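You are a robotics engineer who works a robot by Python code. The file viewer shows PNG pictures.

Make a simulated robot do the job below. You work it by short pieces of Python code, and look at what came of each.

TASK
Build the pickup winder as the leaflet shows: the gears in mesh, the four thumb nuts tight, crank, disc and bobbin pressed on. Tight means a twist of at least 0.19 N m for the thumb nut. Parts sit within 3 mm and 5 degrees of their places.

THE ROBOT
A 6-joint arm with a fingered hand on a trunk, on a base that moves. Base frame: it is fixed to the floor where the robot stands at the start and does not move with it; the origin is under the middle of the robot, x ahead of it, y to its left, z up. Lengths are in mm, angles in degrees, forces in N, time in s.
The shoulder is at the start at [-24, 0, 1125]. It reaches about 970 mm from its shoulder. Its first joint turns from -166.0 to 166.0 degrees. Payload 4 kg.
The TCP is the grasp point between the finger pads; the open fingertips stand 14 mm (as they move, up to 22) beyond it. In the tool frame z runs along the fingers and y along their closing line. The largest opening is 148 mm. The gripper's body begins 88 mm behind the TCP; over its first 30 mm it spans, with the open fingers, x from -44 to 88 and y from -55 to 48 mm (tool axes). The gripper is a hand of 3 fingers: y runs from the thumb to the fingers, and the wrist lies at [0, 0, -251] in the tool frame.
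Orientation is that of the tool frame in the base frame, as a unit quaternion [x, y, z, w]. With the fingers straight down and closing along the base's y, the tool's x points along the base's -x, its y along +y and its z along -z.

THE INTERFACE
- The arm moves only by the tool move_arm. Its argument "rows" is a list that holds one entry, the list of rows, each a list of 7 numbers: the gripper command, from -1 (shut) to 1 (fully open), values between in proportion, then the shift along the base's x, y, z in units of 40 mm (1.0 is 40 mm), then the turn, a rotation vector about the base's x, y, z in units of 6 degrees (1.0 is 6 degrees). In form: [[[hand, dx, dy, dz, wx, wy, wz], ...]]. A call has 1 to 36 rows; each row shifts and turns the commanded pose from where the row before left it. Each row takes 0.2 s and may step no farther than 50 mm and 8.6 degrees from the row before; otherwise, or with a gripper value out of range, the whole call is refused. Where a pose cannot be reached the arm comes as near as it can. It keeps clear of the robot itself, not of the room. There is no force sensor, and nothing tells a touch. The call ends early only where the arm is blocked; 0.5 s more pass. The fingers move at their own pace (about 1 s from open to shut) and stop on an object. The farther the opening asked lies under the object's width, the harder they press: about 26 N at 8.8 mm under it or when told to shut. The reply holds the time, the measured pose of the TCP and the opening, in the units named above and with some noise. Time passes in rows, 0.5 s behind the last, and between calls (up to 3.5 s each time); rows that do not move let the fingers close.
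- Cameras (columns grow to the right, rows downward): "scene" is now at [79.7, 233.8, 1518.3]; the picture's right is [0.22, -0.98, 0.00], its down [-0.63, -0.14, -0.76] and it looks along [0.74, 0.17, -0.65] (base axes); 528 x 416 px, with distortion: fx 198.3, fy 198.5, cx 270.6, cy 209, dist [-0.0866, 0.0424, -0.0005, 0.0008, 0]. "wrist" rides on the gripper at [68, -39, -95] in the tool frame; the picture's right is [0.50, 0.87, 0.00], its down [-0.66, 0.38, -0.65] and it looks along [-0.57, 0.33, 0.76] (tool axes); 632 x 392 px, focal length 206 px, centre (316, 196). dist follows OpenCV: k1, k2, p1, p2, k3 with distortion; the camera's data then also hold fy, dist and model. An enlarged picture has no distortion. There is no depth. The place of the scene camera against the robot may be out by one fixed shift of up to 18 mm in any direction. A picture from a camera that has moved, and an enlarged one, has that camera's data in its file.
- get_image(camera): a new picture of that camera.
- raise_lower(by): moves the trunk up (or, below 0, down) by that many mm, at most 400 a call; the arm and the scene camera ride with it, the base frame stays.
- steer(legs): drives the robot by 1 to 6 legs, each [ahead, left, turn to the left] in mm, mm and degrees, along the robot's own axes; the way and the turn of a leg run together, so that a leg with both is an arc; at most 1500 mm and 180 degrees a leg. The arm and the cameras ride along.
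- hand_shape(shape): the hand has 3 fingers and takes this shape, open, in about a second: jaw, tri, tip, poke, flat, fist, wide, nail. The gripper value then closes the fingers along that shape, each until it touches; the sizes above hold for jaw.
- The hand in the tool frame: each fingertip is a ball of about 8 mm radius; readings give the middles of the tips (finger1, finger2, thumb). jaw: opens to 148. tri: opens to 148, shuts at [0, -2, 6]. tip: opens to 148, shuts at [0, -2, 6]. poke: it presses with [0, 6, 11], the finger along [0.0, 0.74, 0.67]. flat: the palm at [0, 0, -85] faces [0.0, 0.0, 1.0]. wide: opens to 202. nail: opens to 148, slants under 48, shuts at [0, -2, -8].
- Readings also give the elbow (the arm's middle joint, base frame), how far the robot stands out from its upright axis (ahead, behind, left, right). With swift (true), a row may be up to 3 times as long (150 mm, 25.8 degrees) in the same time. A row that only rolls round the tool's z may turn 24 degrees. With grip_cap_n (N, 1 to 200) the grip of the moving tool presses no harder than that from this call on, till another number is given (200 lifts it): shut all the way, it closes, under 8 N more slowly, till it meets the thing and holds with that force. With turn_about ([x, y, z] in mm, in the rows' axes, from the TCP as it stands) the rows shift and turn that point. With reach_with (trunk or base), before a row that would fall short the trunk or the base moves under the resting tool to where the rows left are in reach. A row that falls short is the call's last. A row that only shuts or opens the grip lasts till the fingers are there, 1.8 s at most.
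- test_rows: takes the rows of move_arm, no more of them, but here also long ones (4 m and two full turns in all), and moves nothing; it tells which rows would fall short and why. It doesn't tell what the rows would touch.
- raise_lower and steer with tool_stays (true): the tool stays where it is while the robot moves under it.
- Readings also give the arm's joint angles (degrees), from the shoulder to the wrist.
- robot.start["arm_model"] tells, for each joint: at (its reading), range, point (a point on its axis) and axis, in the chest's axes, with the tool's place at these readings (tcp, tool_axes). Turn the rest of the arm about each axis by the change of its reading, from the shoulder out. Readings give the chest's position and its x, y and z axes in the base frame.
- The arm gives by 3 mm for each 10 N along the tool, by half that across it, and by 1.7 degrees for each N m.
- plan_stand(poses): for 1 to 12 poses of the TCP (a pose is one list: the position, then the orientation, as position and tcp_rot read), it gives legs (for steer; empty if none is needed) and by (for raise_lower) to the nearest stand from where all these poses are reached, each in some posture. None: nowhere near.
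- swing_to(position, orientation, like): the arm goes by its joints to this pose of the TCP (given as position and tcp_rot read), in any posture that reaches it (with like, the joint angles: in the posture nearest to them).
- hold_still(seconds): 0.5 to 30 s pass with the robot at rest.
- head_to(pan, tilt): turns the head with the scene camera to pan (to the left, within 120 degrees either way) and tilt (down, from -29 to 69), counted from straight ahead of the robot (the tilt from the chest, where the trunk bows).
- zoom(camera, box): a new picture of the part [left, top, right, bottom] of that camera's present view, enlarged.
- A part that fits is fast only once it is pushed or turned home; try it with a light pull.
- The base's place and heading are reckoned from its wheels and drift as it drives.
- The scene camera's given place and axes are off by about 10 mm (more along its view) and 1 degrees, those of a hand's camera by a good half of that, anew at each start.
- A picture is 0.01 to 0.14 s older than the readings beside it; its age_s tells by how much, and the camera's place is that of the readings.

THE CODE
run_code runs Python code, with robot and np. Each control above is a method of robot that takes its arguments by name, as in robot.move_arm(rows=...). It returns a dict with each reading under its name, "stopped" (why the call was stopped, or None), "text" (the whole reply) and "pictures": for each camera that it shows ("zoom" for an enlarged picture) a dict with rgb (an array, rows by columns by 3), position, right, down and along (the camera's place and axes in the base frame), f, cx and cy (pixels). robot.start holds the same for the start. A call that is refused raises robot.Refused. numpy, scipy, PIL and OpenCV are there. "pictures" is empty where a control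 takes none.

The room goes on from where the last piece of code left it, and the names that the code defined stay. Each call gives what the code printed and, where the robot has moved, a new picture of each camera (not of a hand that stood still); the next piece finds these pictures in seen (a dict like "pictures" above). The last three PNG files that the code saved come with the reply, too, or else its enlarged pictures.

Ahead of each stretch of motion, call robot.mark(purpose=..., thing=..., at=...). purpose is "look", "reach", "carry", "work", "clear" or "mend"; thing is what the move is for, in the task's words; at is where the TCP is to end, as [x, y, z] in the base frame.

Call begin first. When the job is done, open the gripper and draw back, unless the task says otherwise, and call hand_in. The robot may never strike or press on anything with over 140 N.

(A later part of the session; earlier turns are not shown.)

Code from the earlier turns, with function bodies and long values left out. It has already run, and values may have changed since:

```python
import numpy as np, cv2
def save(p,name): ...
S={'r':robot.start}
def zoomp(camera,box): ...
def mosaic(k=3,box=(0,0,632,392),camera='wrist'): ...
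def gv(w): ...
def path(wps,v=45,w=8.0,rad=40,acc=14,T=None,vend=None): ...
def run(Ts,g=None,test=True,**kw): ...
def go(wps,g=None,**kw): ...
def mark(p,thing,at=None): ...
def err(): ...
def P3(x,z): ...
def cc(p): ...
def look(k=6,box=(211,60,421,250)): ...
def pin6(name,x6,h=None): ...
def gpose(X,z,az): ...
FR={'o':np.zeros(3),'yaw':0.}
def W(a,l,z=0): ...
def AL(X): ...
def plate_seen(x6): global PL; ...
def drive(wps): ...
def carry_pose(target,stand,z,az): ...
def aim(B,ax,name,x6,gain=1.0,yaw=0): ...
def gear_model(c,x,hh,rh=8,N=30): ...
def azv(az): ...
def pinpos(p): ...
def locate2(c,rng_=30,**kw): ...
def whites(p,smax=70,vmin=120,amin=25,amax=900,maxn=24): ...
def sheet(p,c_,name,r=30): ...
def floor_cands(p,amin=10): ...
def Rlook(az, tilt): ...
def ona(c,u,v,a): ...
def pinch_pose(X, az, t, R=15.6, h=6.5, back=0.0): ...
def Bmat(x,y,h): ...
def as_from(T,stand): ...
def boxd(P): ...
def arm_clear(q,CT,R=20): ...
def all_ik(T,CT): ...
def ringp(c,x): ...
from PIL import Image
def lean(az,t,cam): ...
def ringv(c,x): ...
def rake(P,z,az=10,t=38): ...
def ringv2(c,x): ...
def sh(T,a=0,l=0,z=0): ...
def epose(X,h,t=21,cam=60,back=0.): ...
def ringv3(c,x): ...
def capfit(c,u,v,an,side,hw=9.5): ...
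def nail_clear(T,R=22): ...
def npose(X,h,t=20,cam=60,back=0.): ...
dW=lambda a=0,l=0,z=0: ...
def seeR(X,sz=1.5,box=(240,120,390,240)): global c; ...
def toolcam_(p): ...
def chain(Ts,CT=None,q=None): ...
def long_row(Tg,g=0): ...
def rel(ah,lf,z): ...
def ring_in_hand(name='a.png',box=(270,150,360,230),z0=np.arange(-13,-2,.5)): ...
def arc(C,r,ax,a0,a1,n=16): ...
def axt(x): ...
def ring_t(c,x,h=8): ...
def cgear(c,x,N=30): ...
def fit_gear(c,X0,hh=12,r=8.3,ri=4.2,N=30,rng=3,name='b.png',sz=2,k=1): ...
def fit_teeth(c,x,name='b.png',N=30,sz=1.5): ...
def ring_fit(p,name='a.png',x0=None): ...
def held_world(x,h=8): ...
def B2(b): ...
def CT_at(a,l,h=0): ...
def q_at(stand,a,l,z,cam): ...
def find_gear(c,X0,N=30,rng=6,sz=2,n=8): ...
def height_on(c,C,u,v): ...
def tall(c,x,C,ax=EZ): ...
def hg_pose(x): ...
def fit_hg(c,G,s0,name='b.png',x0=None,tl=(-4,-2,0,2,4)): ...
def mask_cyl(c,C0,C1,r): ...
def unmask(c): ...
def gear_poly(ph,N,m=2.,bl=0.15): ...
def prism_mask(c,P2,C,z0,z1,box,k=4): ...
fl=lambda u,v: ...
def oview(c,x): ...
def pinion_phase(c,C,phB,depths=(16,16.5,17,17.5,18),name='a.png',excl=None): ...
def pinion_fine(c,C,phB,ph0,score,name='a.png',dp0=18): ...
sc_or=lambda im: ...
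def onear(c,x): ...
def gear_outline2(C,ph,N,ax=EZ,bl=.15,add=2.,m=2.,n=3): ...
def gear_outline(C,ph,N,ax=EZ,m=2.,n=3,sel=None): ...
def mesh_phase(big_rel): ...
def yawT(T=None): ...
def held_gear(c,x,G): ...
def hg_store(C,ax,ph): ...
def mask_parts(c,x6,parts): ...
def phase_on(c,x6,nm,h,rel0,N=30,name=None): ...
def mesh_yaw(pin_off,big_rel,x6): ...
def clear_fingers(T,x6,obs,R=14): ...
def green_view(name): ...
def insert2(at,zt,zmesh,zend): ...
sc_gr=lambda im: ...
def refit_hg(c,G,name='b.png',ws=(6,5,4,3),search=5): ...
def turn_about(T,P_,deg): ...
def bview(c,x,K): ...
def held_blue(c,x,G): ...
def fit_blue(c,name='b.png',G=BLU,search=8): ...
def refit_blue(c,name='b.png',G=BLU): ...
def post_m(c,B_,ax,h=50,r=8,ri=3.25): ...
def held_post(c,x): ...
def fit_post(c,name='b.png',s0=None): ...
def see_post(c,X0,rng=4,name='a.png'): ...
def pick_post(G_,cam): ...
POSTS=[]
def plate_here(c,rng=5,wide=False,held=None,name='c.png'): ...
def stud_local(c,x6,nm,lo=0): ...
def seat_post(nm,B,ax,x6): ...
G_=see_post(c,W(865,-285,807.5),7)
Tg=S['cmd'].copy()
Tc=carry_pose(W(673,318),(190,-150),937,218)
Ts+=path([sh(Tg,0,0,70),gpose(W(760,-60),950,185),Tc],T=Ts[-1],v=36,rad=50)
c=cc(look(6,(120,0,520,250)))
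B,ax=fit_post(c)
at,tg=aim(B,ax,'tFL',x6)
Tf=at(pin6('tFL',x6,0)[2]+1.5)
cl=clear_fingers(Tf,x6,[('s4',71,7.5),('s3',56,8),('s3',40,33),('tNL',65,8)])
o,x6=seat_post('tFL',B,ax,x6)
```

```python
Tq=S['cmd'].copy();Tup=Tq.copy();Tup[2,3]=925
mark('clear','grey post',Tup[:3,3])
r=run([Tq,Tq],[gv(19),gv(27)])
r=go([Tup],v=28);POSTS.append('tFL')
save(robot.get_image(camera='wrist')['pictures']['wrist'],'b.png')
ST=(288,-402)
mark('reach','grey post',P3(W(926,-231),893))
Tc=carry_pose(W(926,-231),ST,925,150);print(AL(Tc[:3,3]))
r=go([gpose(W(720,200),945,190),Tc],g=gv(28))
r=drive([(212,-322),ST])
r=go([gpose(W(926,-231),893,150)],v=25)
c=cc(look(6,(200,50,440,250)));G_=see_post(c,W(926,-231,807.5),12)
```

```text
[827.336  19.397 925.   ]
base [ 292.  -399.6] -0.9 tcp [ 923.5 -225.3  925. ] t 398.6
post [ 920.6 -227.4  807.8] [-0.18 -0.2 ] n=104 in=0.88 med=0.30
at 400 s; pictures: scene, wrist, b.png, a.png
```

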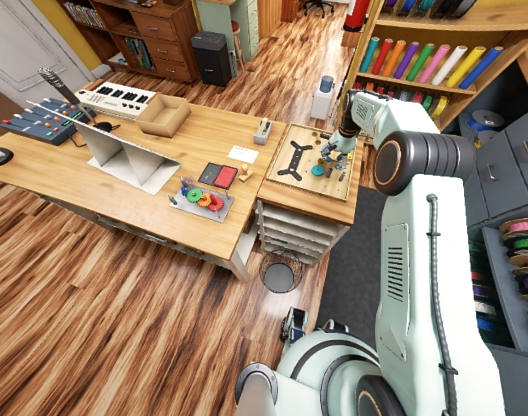

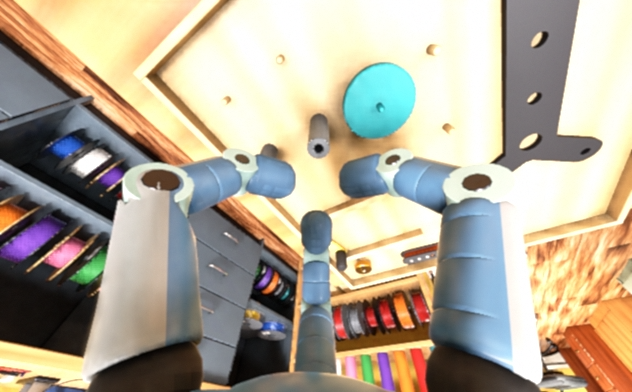

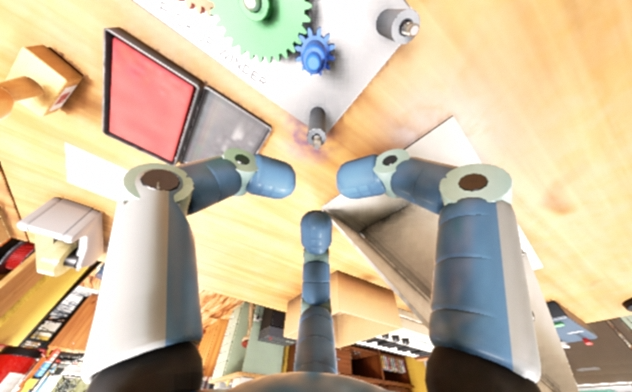

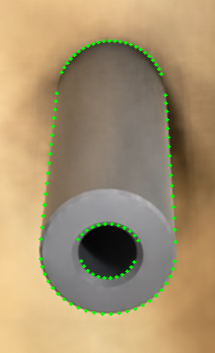

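```python
pick_post(G_,150)
Tg=S['cmd'].copy()
mark('carry','grey post',P3(W(588,124),937))
Ts=path([sh(Tg,0,0,30)],v=14,acc=6,vend=9)
Ts+=path([sh(Tg,0,0,95),gpose(W(586,124),937,158)],T=Ts[-1],v=36,rad=35);print(len(Ts))
r=run(Ts);err()
c=cc(look(6,(120,0,520,250)));B,ax=fit_post(c);x6=plate_here(c,14,wide=True,held=(B,B+ax*50,8.6));print((pin6('tNR',x6)-B).round(1))
```

```text
post [ 920.1 -227.4  808.4] [-0.15 -0.22] n=77 in=0.88 med=0.30
off [ 0.5  0.5 -8.9]
w 13.7 [[11.8, 6.6, -9.0], [-11.2, 6.5, -9.3], [-0.2, -13.7, -9.1]] t 402.1
20
cam-cmd [-1.28  1.19 -1.41] [-0.03  0.    0.12] read-cmd [-0.7  0.5 -0.8] w 12.5 q [-60.4  44.   75.   -8.3  57.5  25.8] t 406.5
post bottom in tool [ 0.15 -0.23 30.62] tilt [-0.81 -0.12] s 39.5 n=100 in=0.83 med=0.40 [0.15 0.05 0.18 0.1  0.08] tips [ 0.4 -0.3 -8.9]
plate [625.58 219.72 814.95] [32.34 -0.02 -0.22] n=118 in=0.80 med=0.37
plate [625.17 219.97 815.63] [32.56 -0.04 -0.42] n=123 in=0.88 med=0.28
[ -0.7  -1.6 -25.9]
at 406 s; pictures: scene, wrist, b.png, c.png
```

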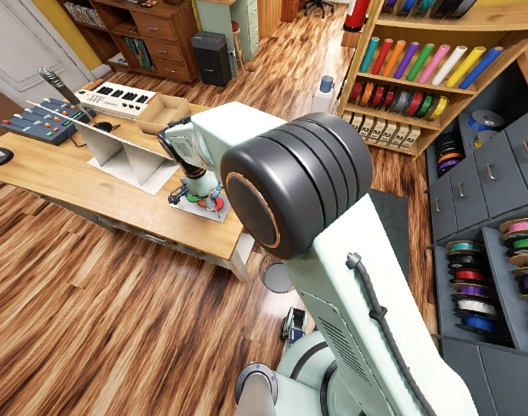

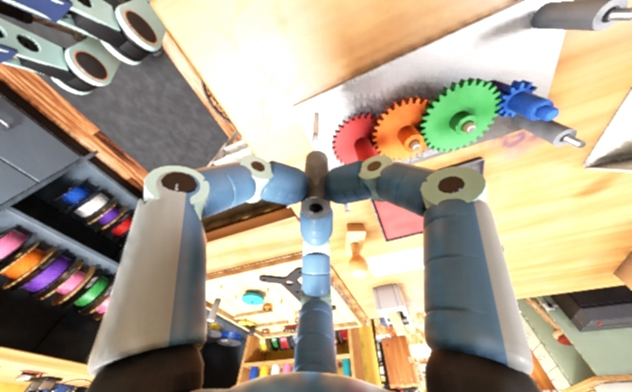

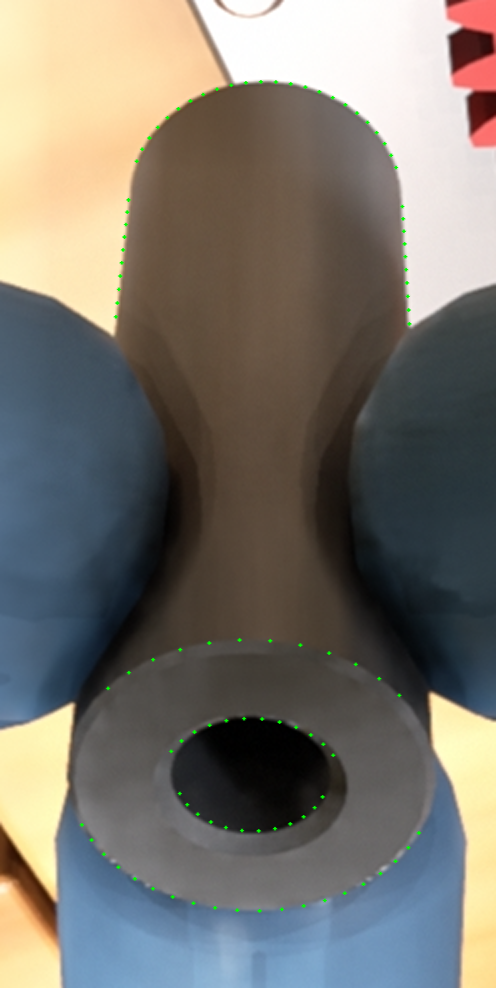

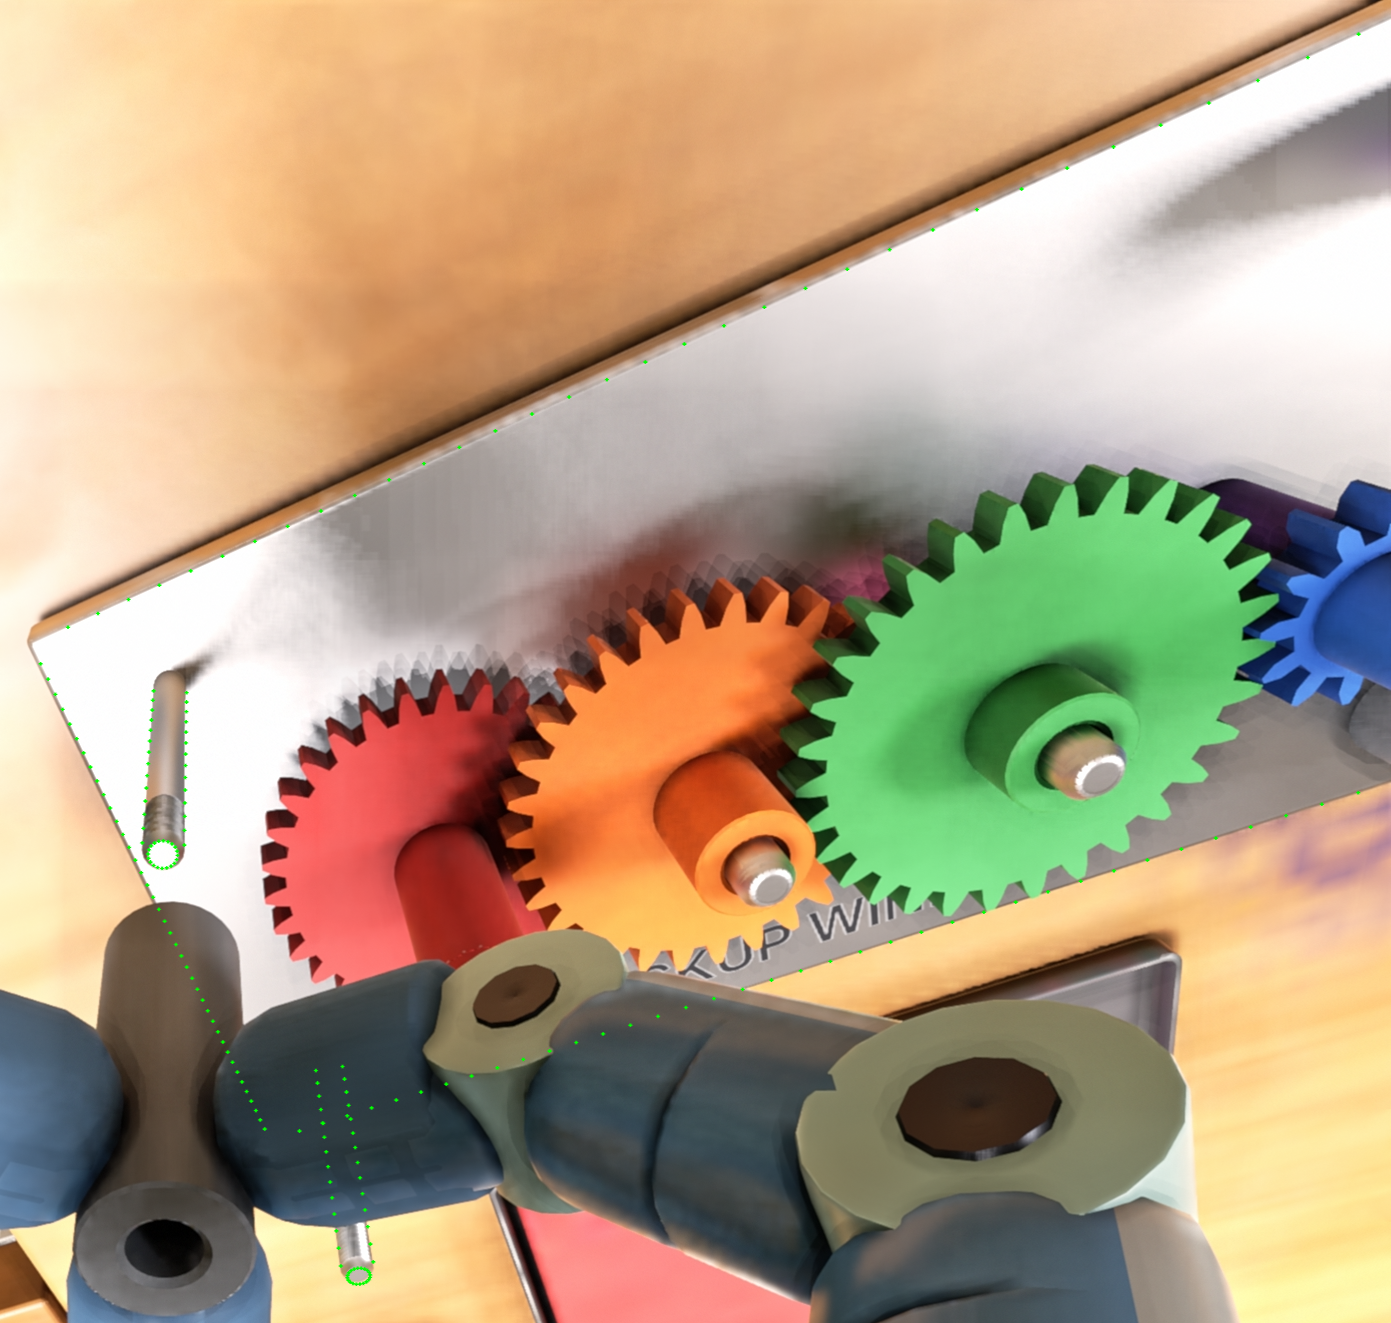

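```python
at,tg=aim(B,ax,'tNR',x6);Tf=at(pin6('tNR',x6,0)[2]+1.5)
cl=clear_fingers(Tf,x6,[('s1',83,8.5),('s2',56,8),('s2',30,33),('tFR',65,3)]);print(cl)
assert min(cl.values())>3
mark('carry','grey post',Tf[:3,3])
o,x6b=seat_post('tNR',B,ax,x6)
```

```text
{'s1': np.float64(28.1), 's2': np.float64(25.8), 'tFR': np.float64(28.5)}
post bottom in tool [ 0.14 -0.23 30.63] tilt [-0.38 -0.17] s 39.5 n=100 in=0.85 med=0.46 [0.15 0.05 0.18 0.11 0.08] tips [ 0.4 -0.3 -8.9]
plate [630.89 222.57 814.92] [32.53  0.11 -0.1 ] n=101 in=0.98 med=0.32
off [-0.23  1.28 -6.73]
cam-cmd [ 0.24  0.04 -0.77] [-0.15 -0.08  0.05] read-cmd [ 0.9 -0.8  0.1] w 12.4 q [-59.   51.6  76.2  -8.2  48.6  25.4] t 410.4
post bottom in tool [-0.15 -0.23 31.25] tilt [ 0.12 -0.02] s 40.2 n=100 in=0.76 med=0.33 [0.19 0.05 0.24 0.12 0.08] tips [ 0.4 -0.3 -8.9]
plate [630.66 222.08 813.02] [32.52  0.   -0.03] n=46 in=0.89 med=0.38
post bottom over plate [0.21 0.27 2.65]
at 410 s; pictures: scene, wrist, b.png, c.png
```

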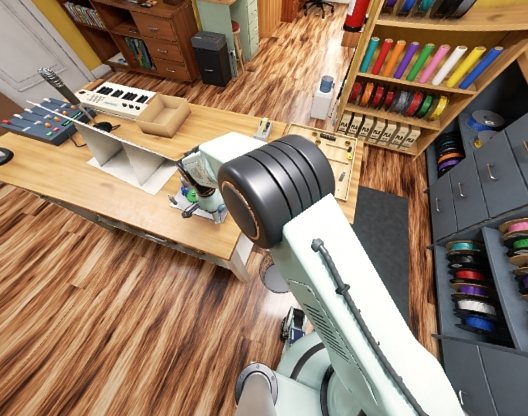

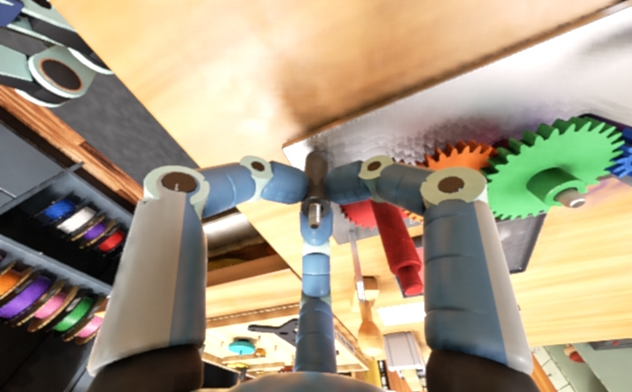

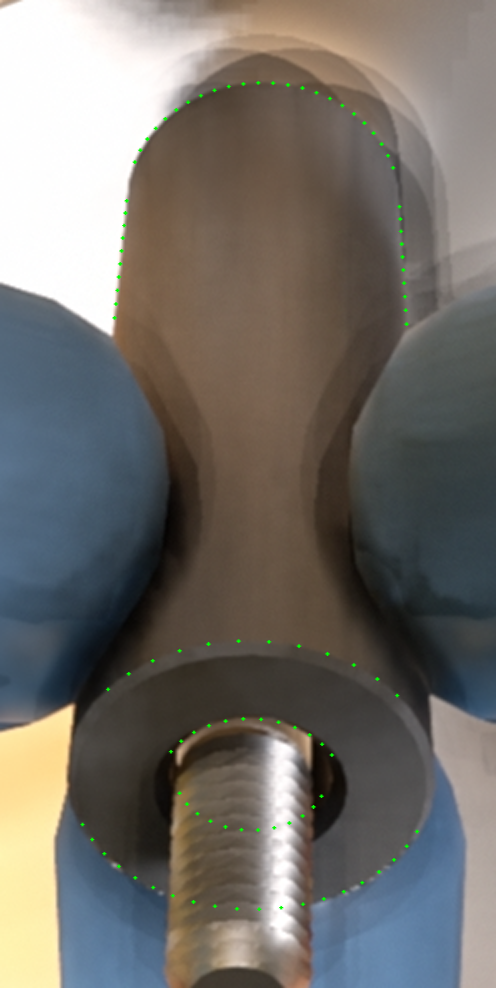

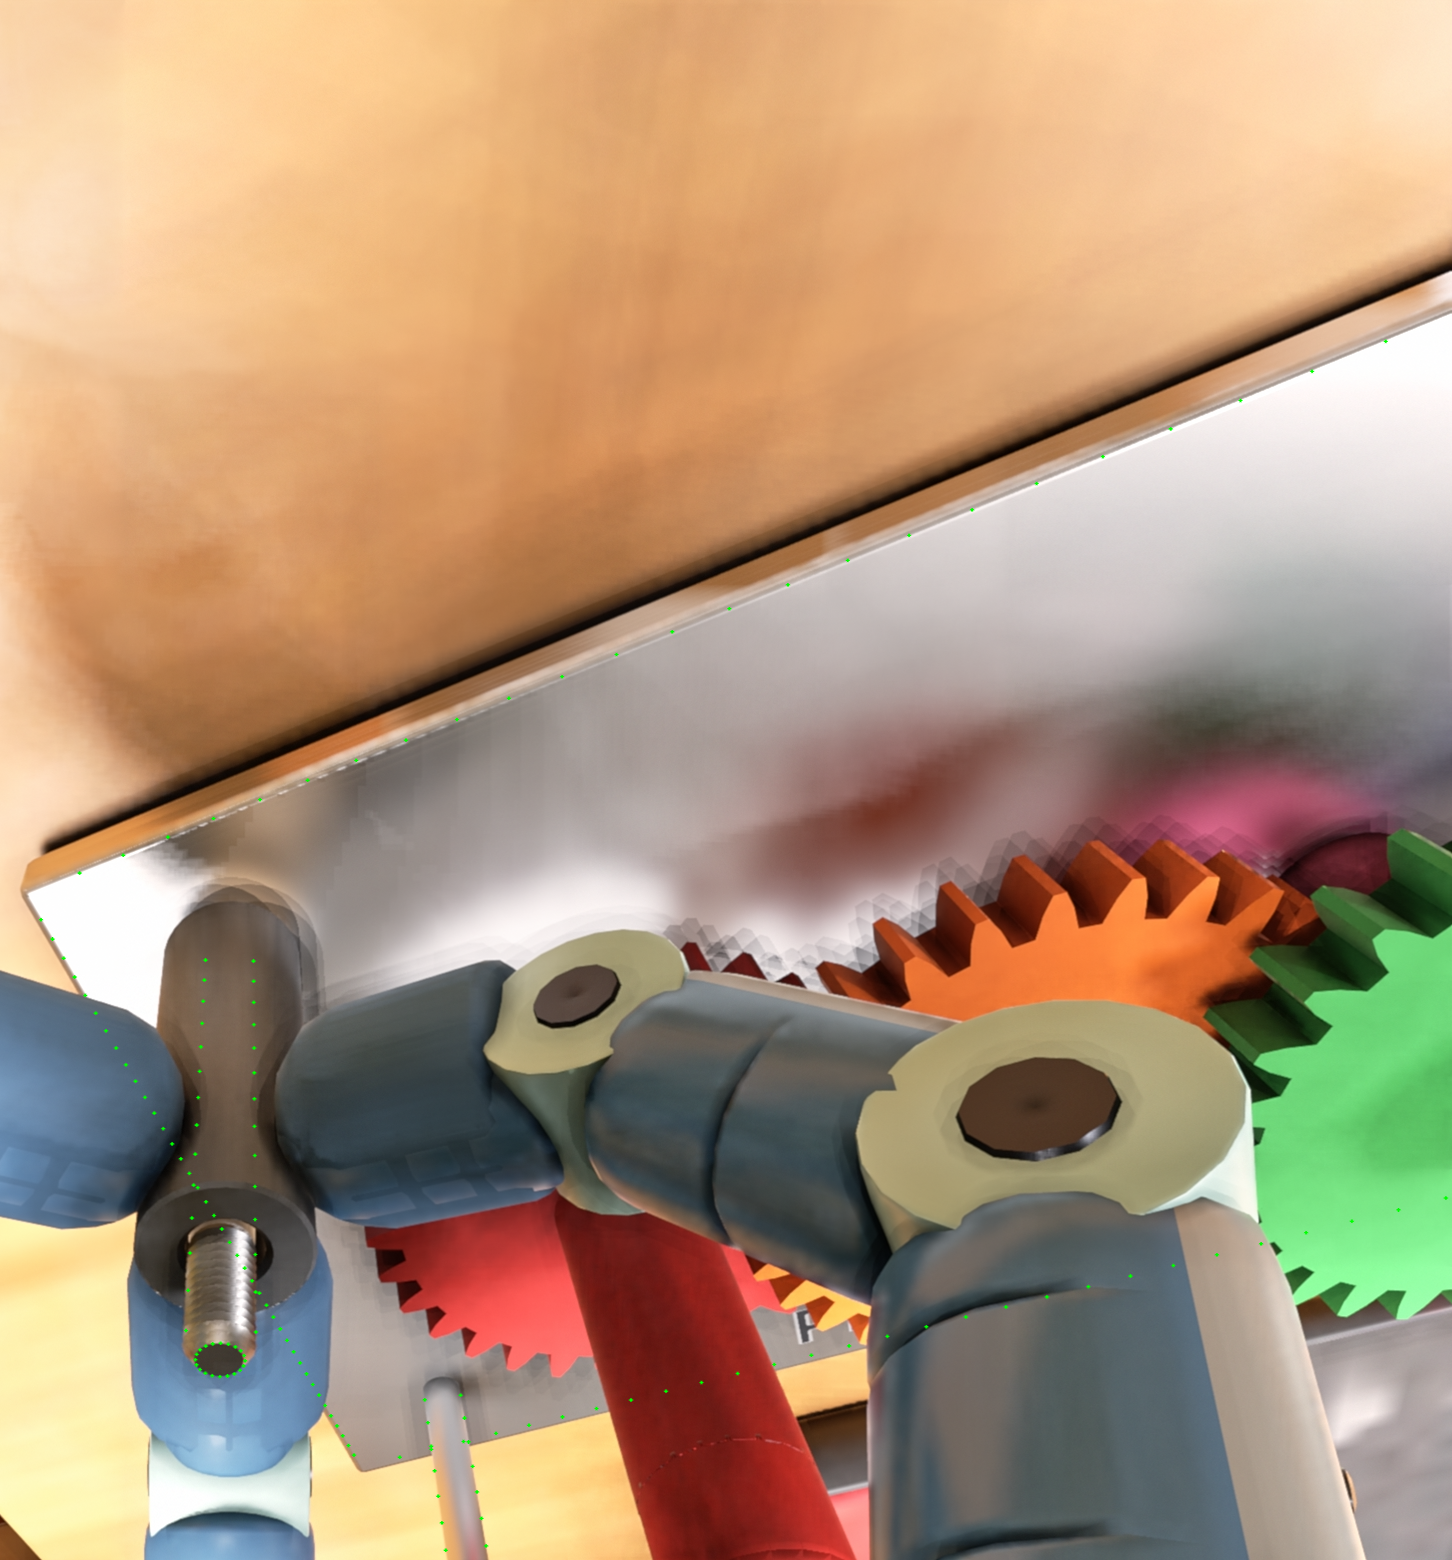

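```python
Tq=S['cmd'].copy();Tup=Tq.copy();Tup[2,3]=945
mark('clear','grey post',Tup[:3,3])
r=run([Tq,Tq],[gv(19),gv(27)])
Ts=path([sh(Tq,0,0,40)],v=24,vend=9);r=run(Ts);POSTS.append('tNR')
Th=gpose(W(927,-284),893,145);mark('reach','grey post',Th[:3,3])
r=go([Tup,gpose(W(915,-265),935,145),Th],g=gv(28),rad=30);err()
c=cc(look(6,(200,50,440,250)));G_=see_post(c,W(927,-284,807.5),8)
save(robot.get_image(camera='wrist')['pictures']['wrist'],'b.png')
```

```text
cam-cmd [ 0.22  0.58 -1.95] [-0.09  0.11  0.16] read-cmd [-0.2 -1.2  0.5] w 27.8 q [-10.8  52.7  57.5  -1.7  62.1 -14.7] t 416.6
post [ 924.4 -282.1  807.2] [-0.07  0.13] n=104 in=0.92 med=0.24
at 417 s; pictures: scene, wrist, a.png, b.png
```

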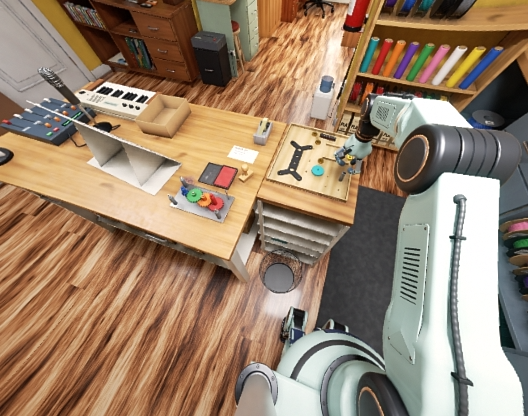

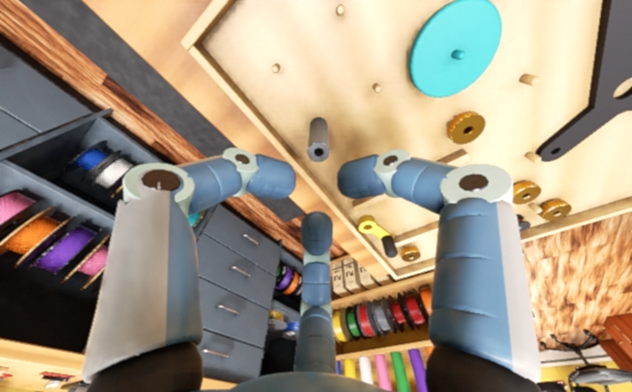

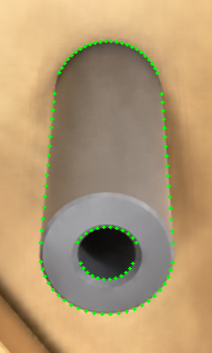

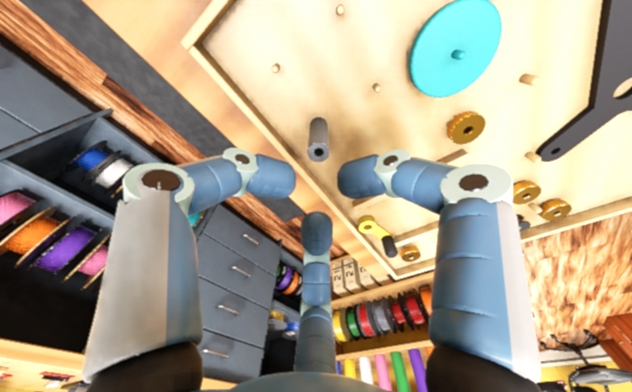

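```python
cD=cc(look(6,(330,0,632,280)));cD['FR']={k:np.copy(v) for k,v in FR.items()}
pick_post(G_,145)
cD2=cc(look(6,(330,0,632,300)))
Tg=S['cmd'].copy()
mark('carry','grey post',P3(W(673,124),937))
Ts=path([sh(Tg,0,0,30)],v=14,acc=6,vend=9)
Ts+=path([sh(Tg,0,0,97),gpose(W(673,124),937,141)],T=Ts[-1],v=36,rad=35);print(len(Ts))
r=run(Ts);err()
c=cc(look(6,(120,0,520,250)));B,ax=fit_post(c);x6=plate_here(c,6,wide=True,held=(B,B+ax*50,8.6));print((pin6('tFR',x6)-B).round(1))
```

```text
post [ 923.7 -282.9  806.7] [0.09 0.17] n=77 in=0.87 med=0.33
off [-0.3 -0.  -7.8]
w 13.6 [[10.2, 6.4, -8.9], [-11.7, 7.2, -8.7], [0.3, -14.2, -8.9]] t 419.1
20
cam-cmd [-0.38  1.46 -0.76] [-0.25 -0.07  0.24] read-cmd [-0.1  1.2  0.1] w 0.0 q [-54.2  51.2  59.1  -7.2  65.6  34.7] t 423.5
post bottom in tool [ 2.89 -0.66 31.29] tilt [ 2.99 -0.84] s 38.5 n=74 in=0.80 med=0.39 [0.29 0.08 0.32 0.22 0.23] tips [-0.9  0.3 -7.1]
plate [631.97 221.57 814.18] [32.36  0.02 -0.18] n=161 in=0.78 med=0.38
plate [632.07 221.45 813.89] [32.41  0.08 -0.19] n=110 in=0.91 med=0.28
[  4.6   1.5 -26.7]
at 424 s; pictures: scene, wrist, b.png, c.png
```

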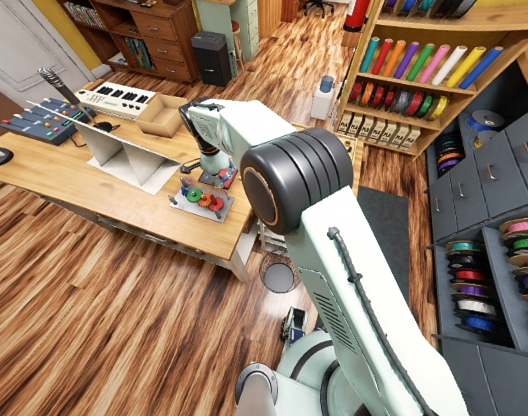

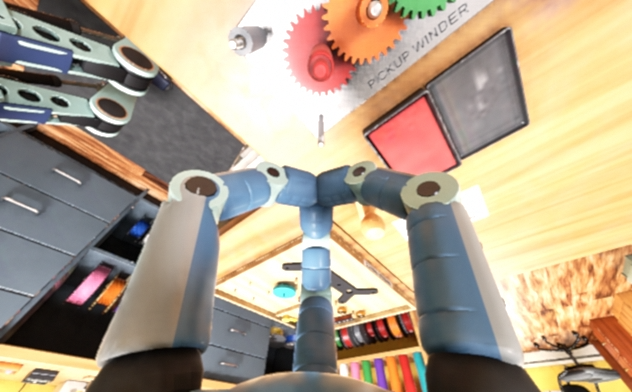

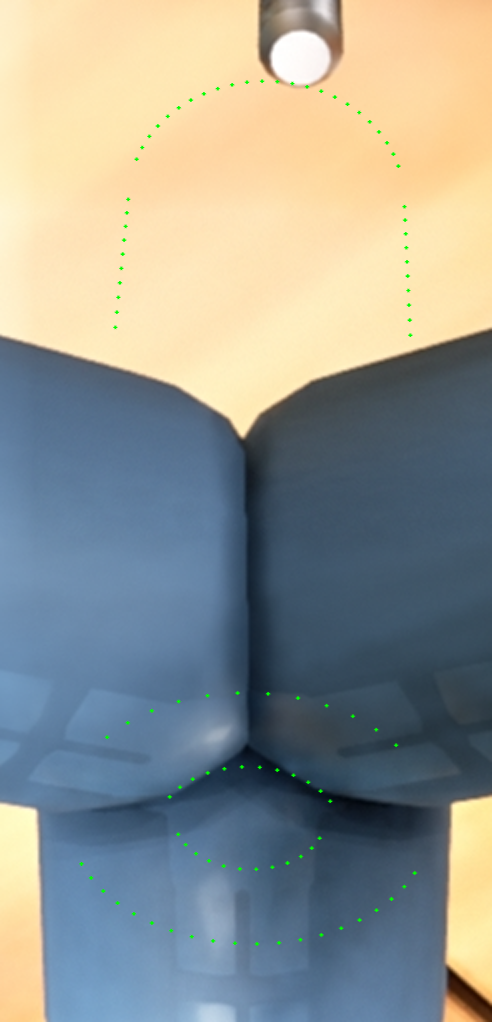

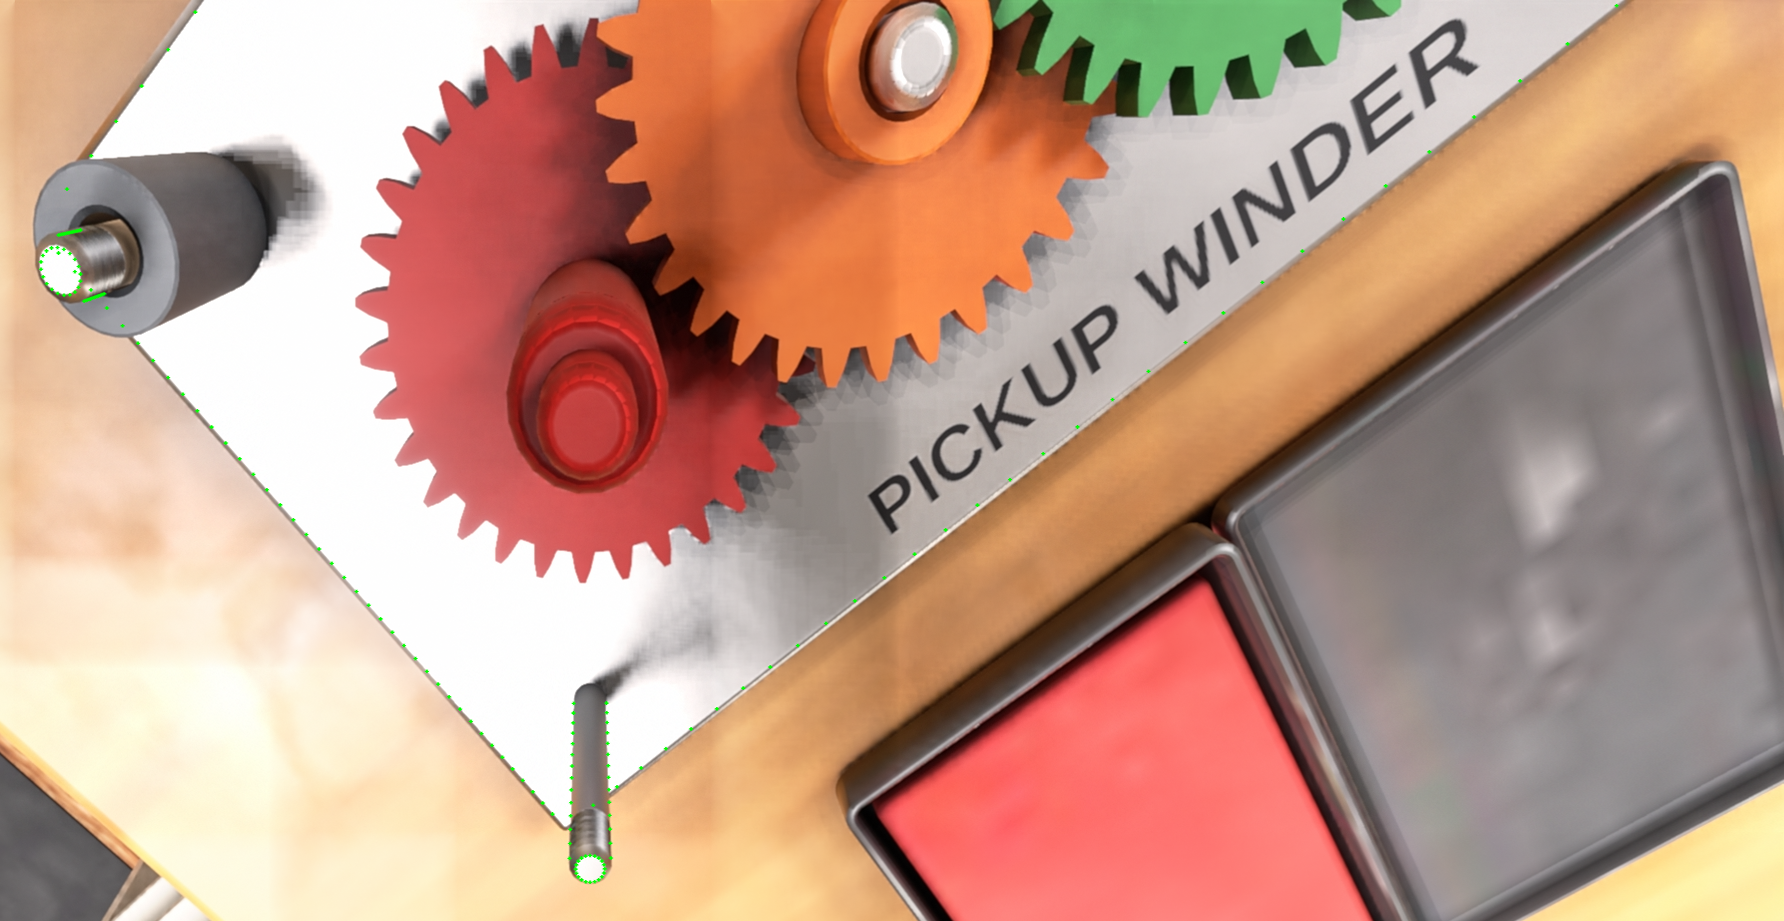

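```python
plate_seen(x6)
p=mosaic(5,(200,220,440,340));save(p,'a.png')
p=zoomp('scene',[220,120,400,300]);save(p,'b.png')
p=mosaic(3,(0,0,632,392));save(p,'c.png')
```

```text
at 424 s; pictures: a.png, b.png, c.png
```

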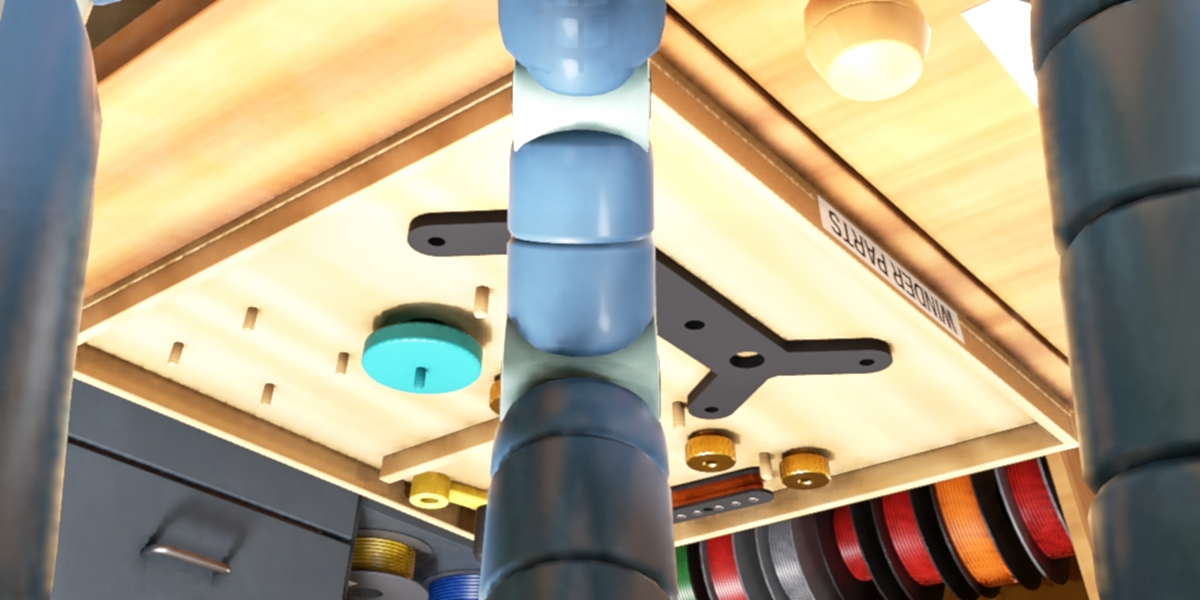

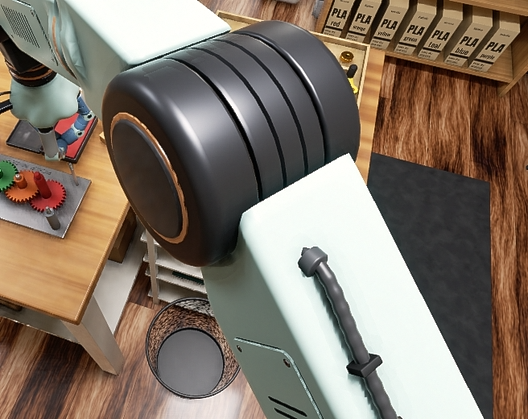

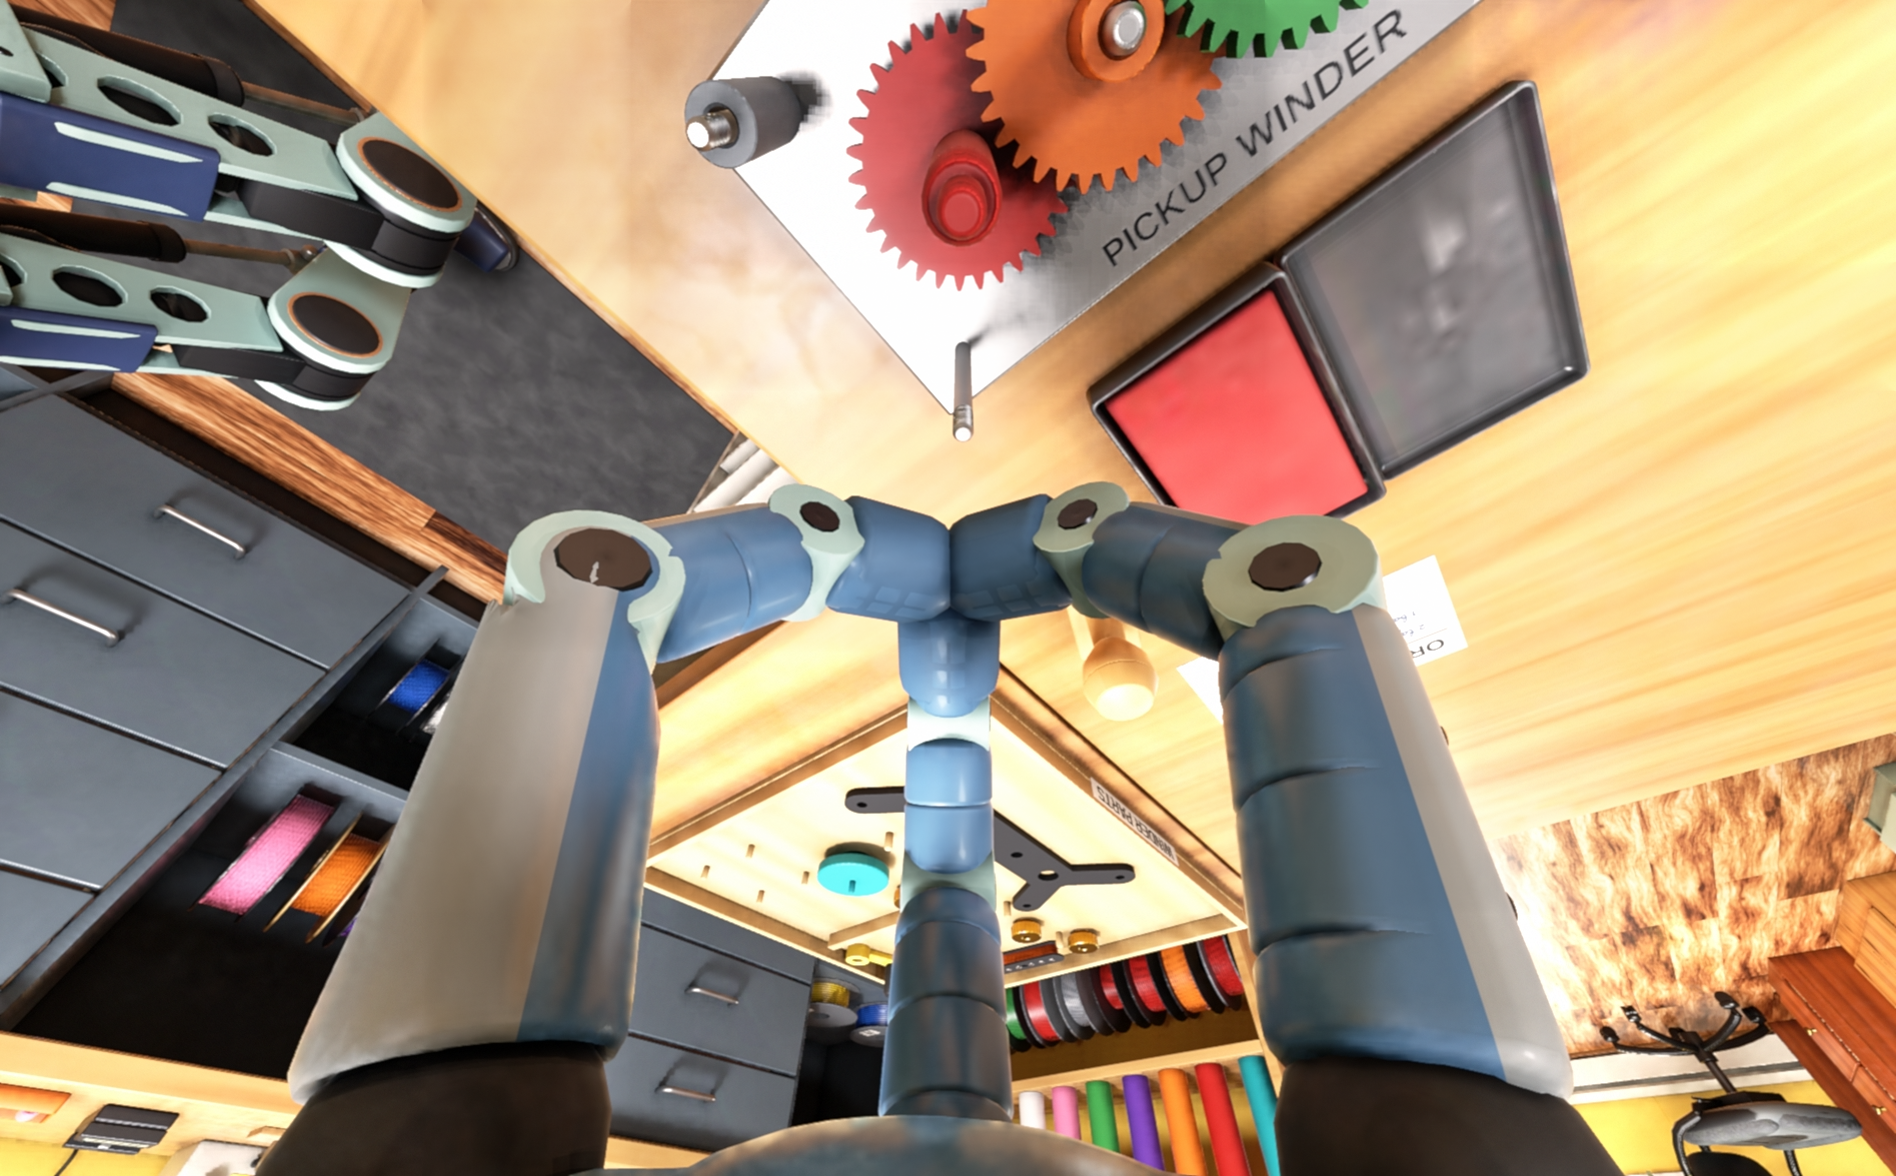

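```python
ims=[]
for box in ([220,230,360,340],[350,170,490,280],[150,130,290,240],[200,306,340,416]):
    ims.append(np.asarray(zoomp('scene',box)['rgb']).astype(np.uint8))
h=min(i.shape[0] for i in ims);w=min(i.shape[1] for i in ims);ims=[i[:h,:w] for i in ims]
Image.fromarray(np.vstack([np.hstack(ims[:2]),np.hstack(ims[2:])])).resize((w*3,h*3),Image.LANCZOS).save('a.png')
save(cD2,'b.png')
```

```text
at 424 s; pictures: a.png, b.png
```

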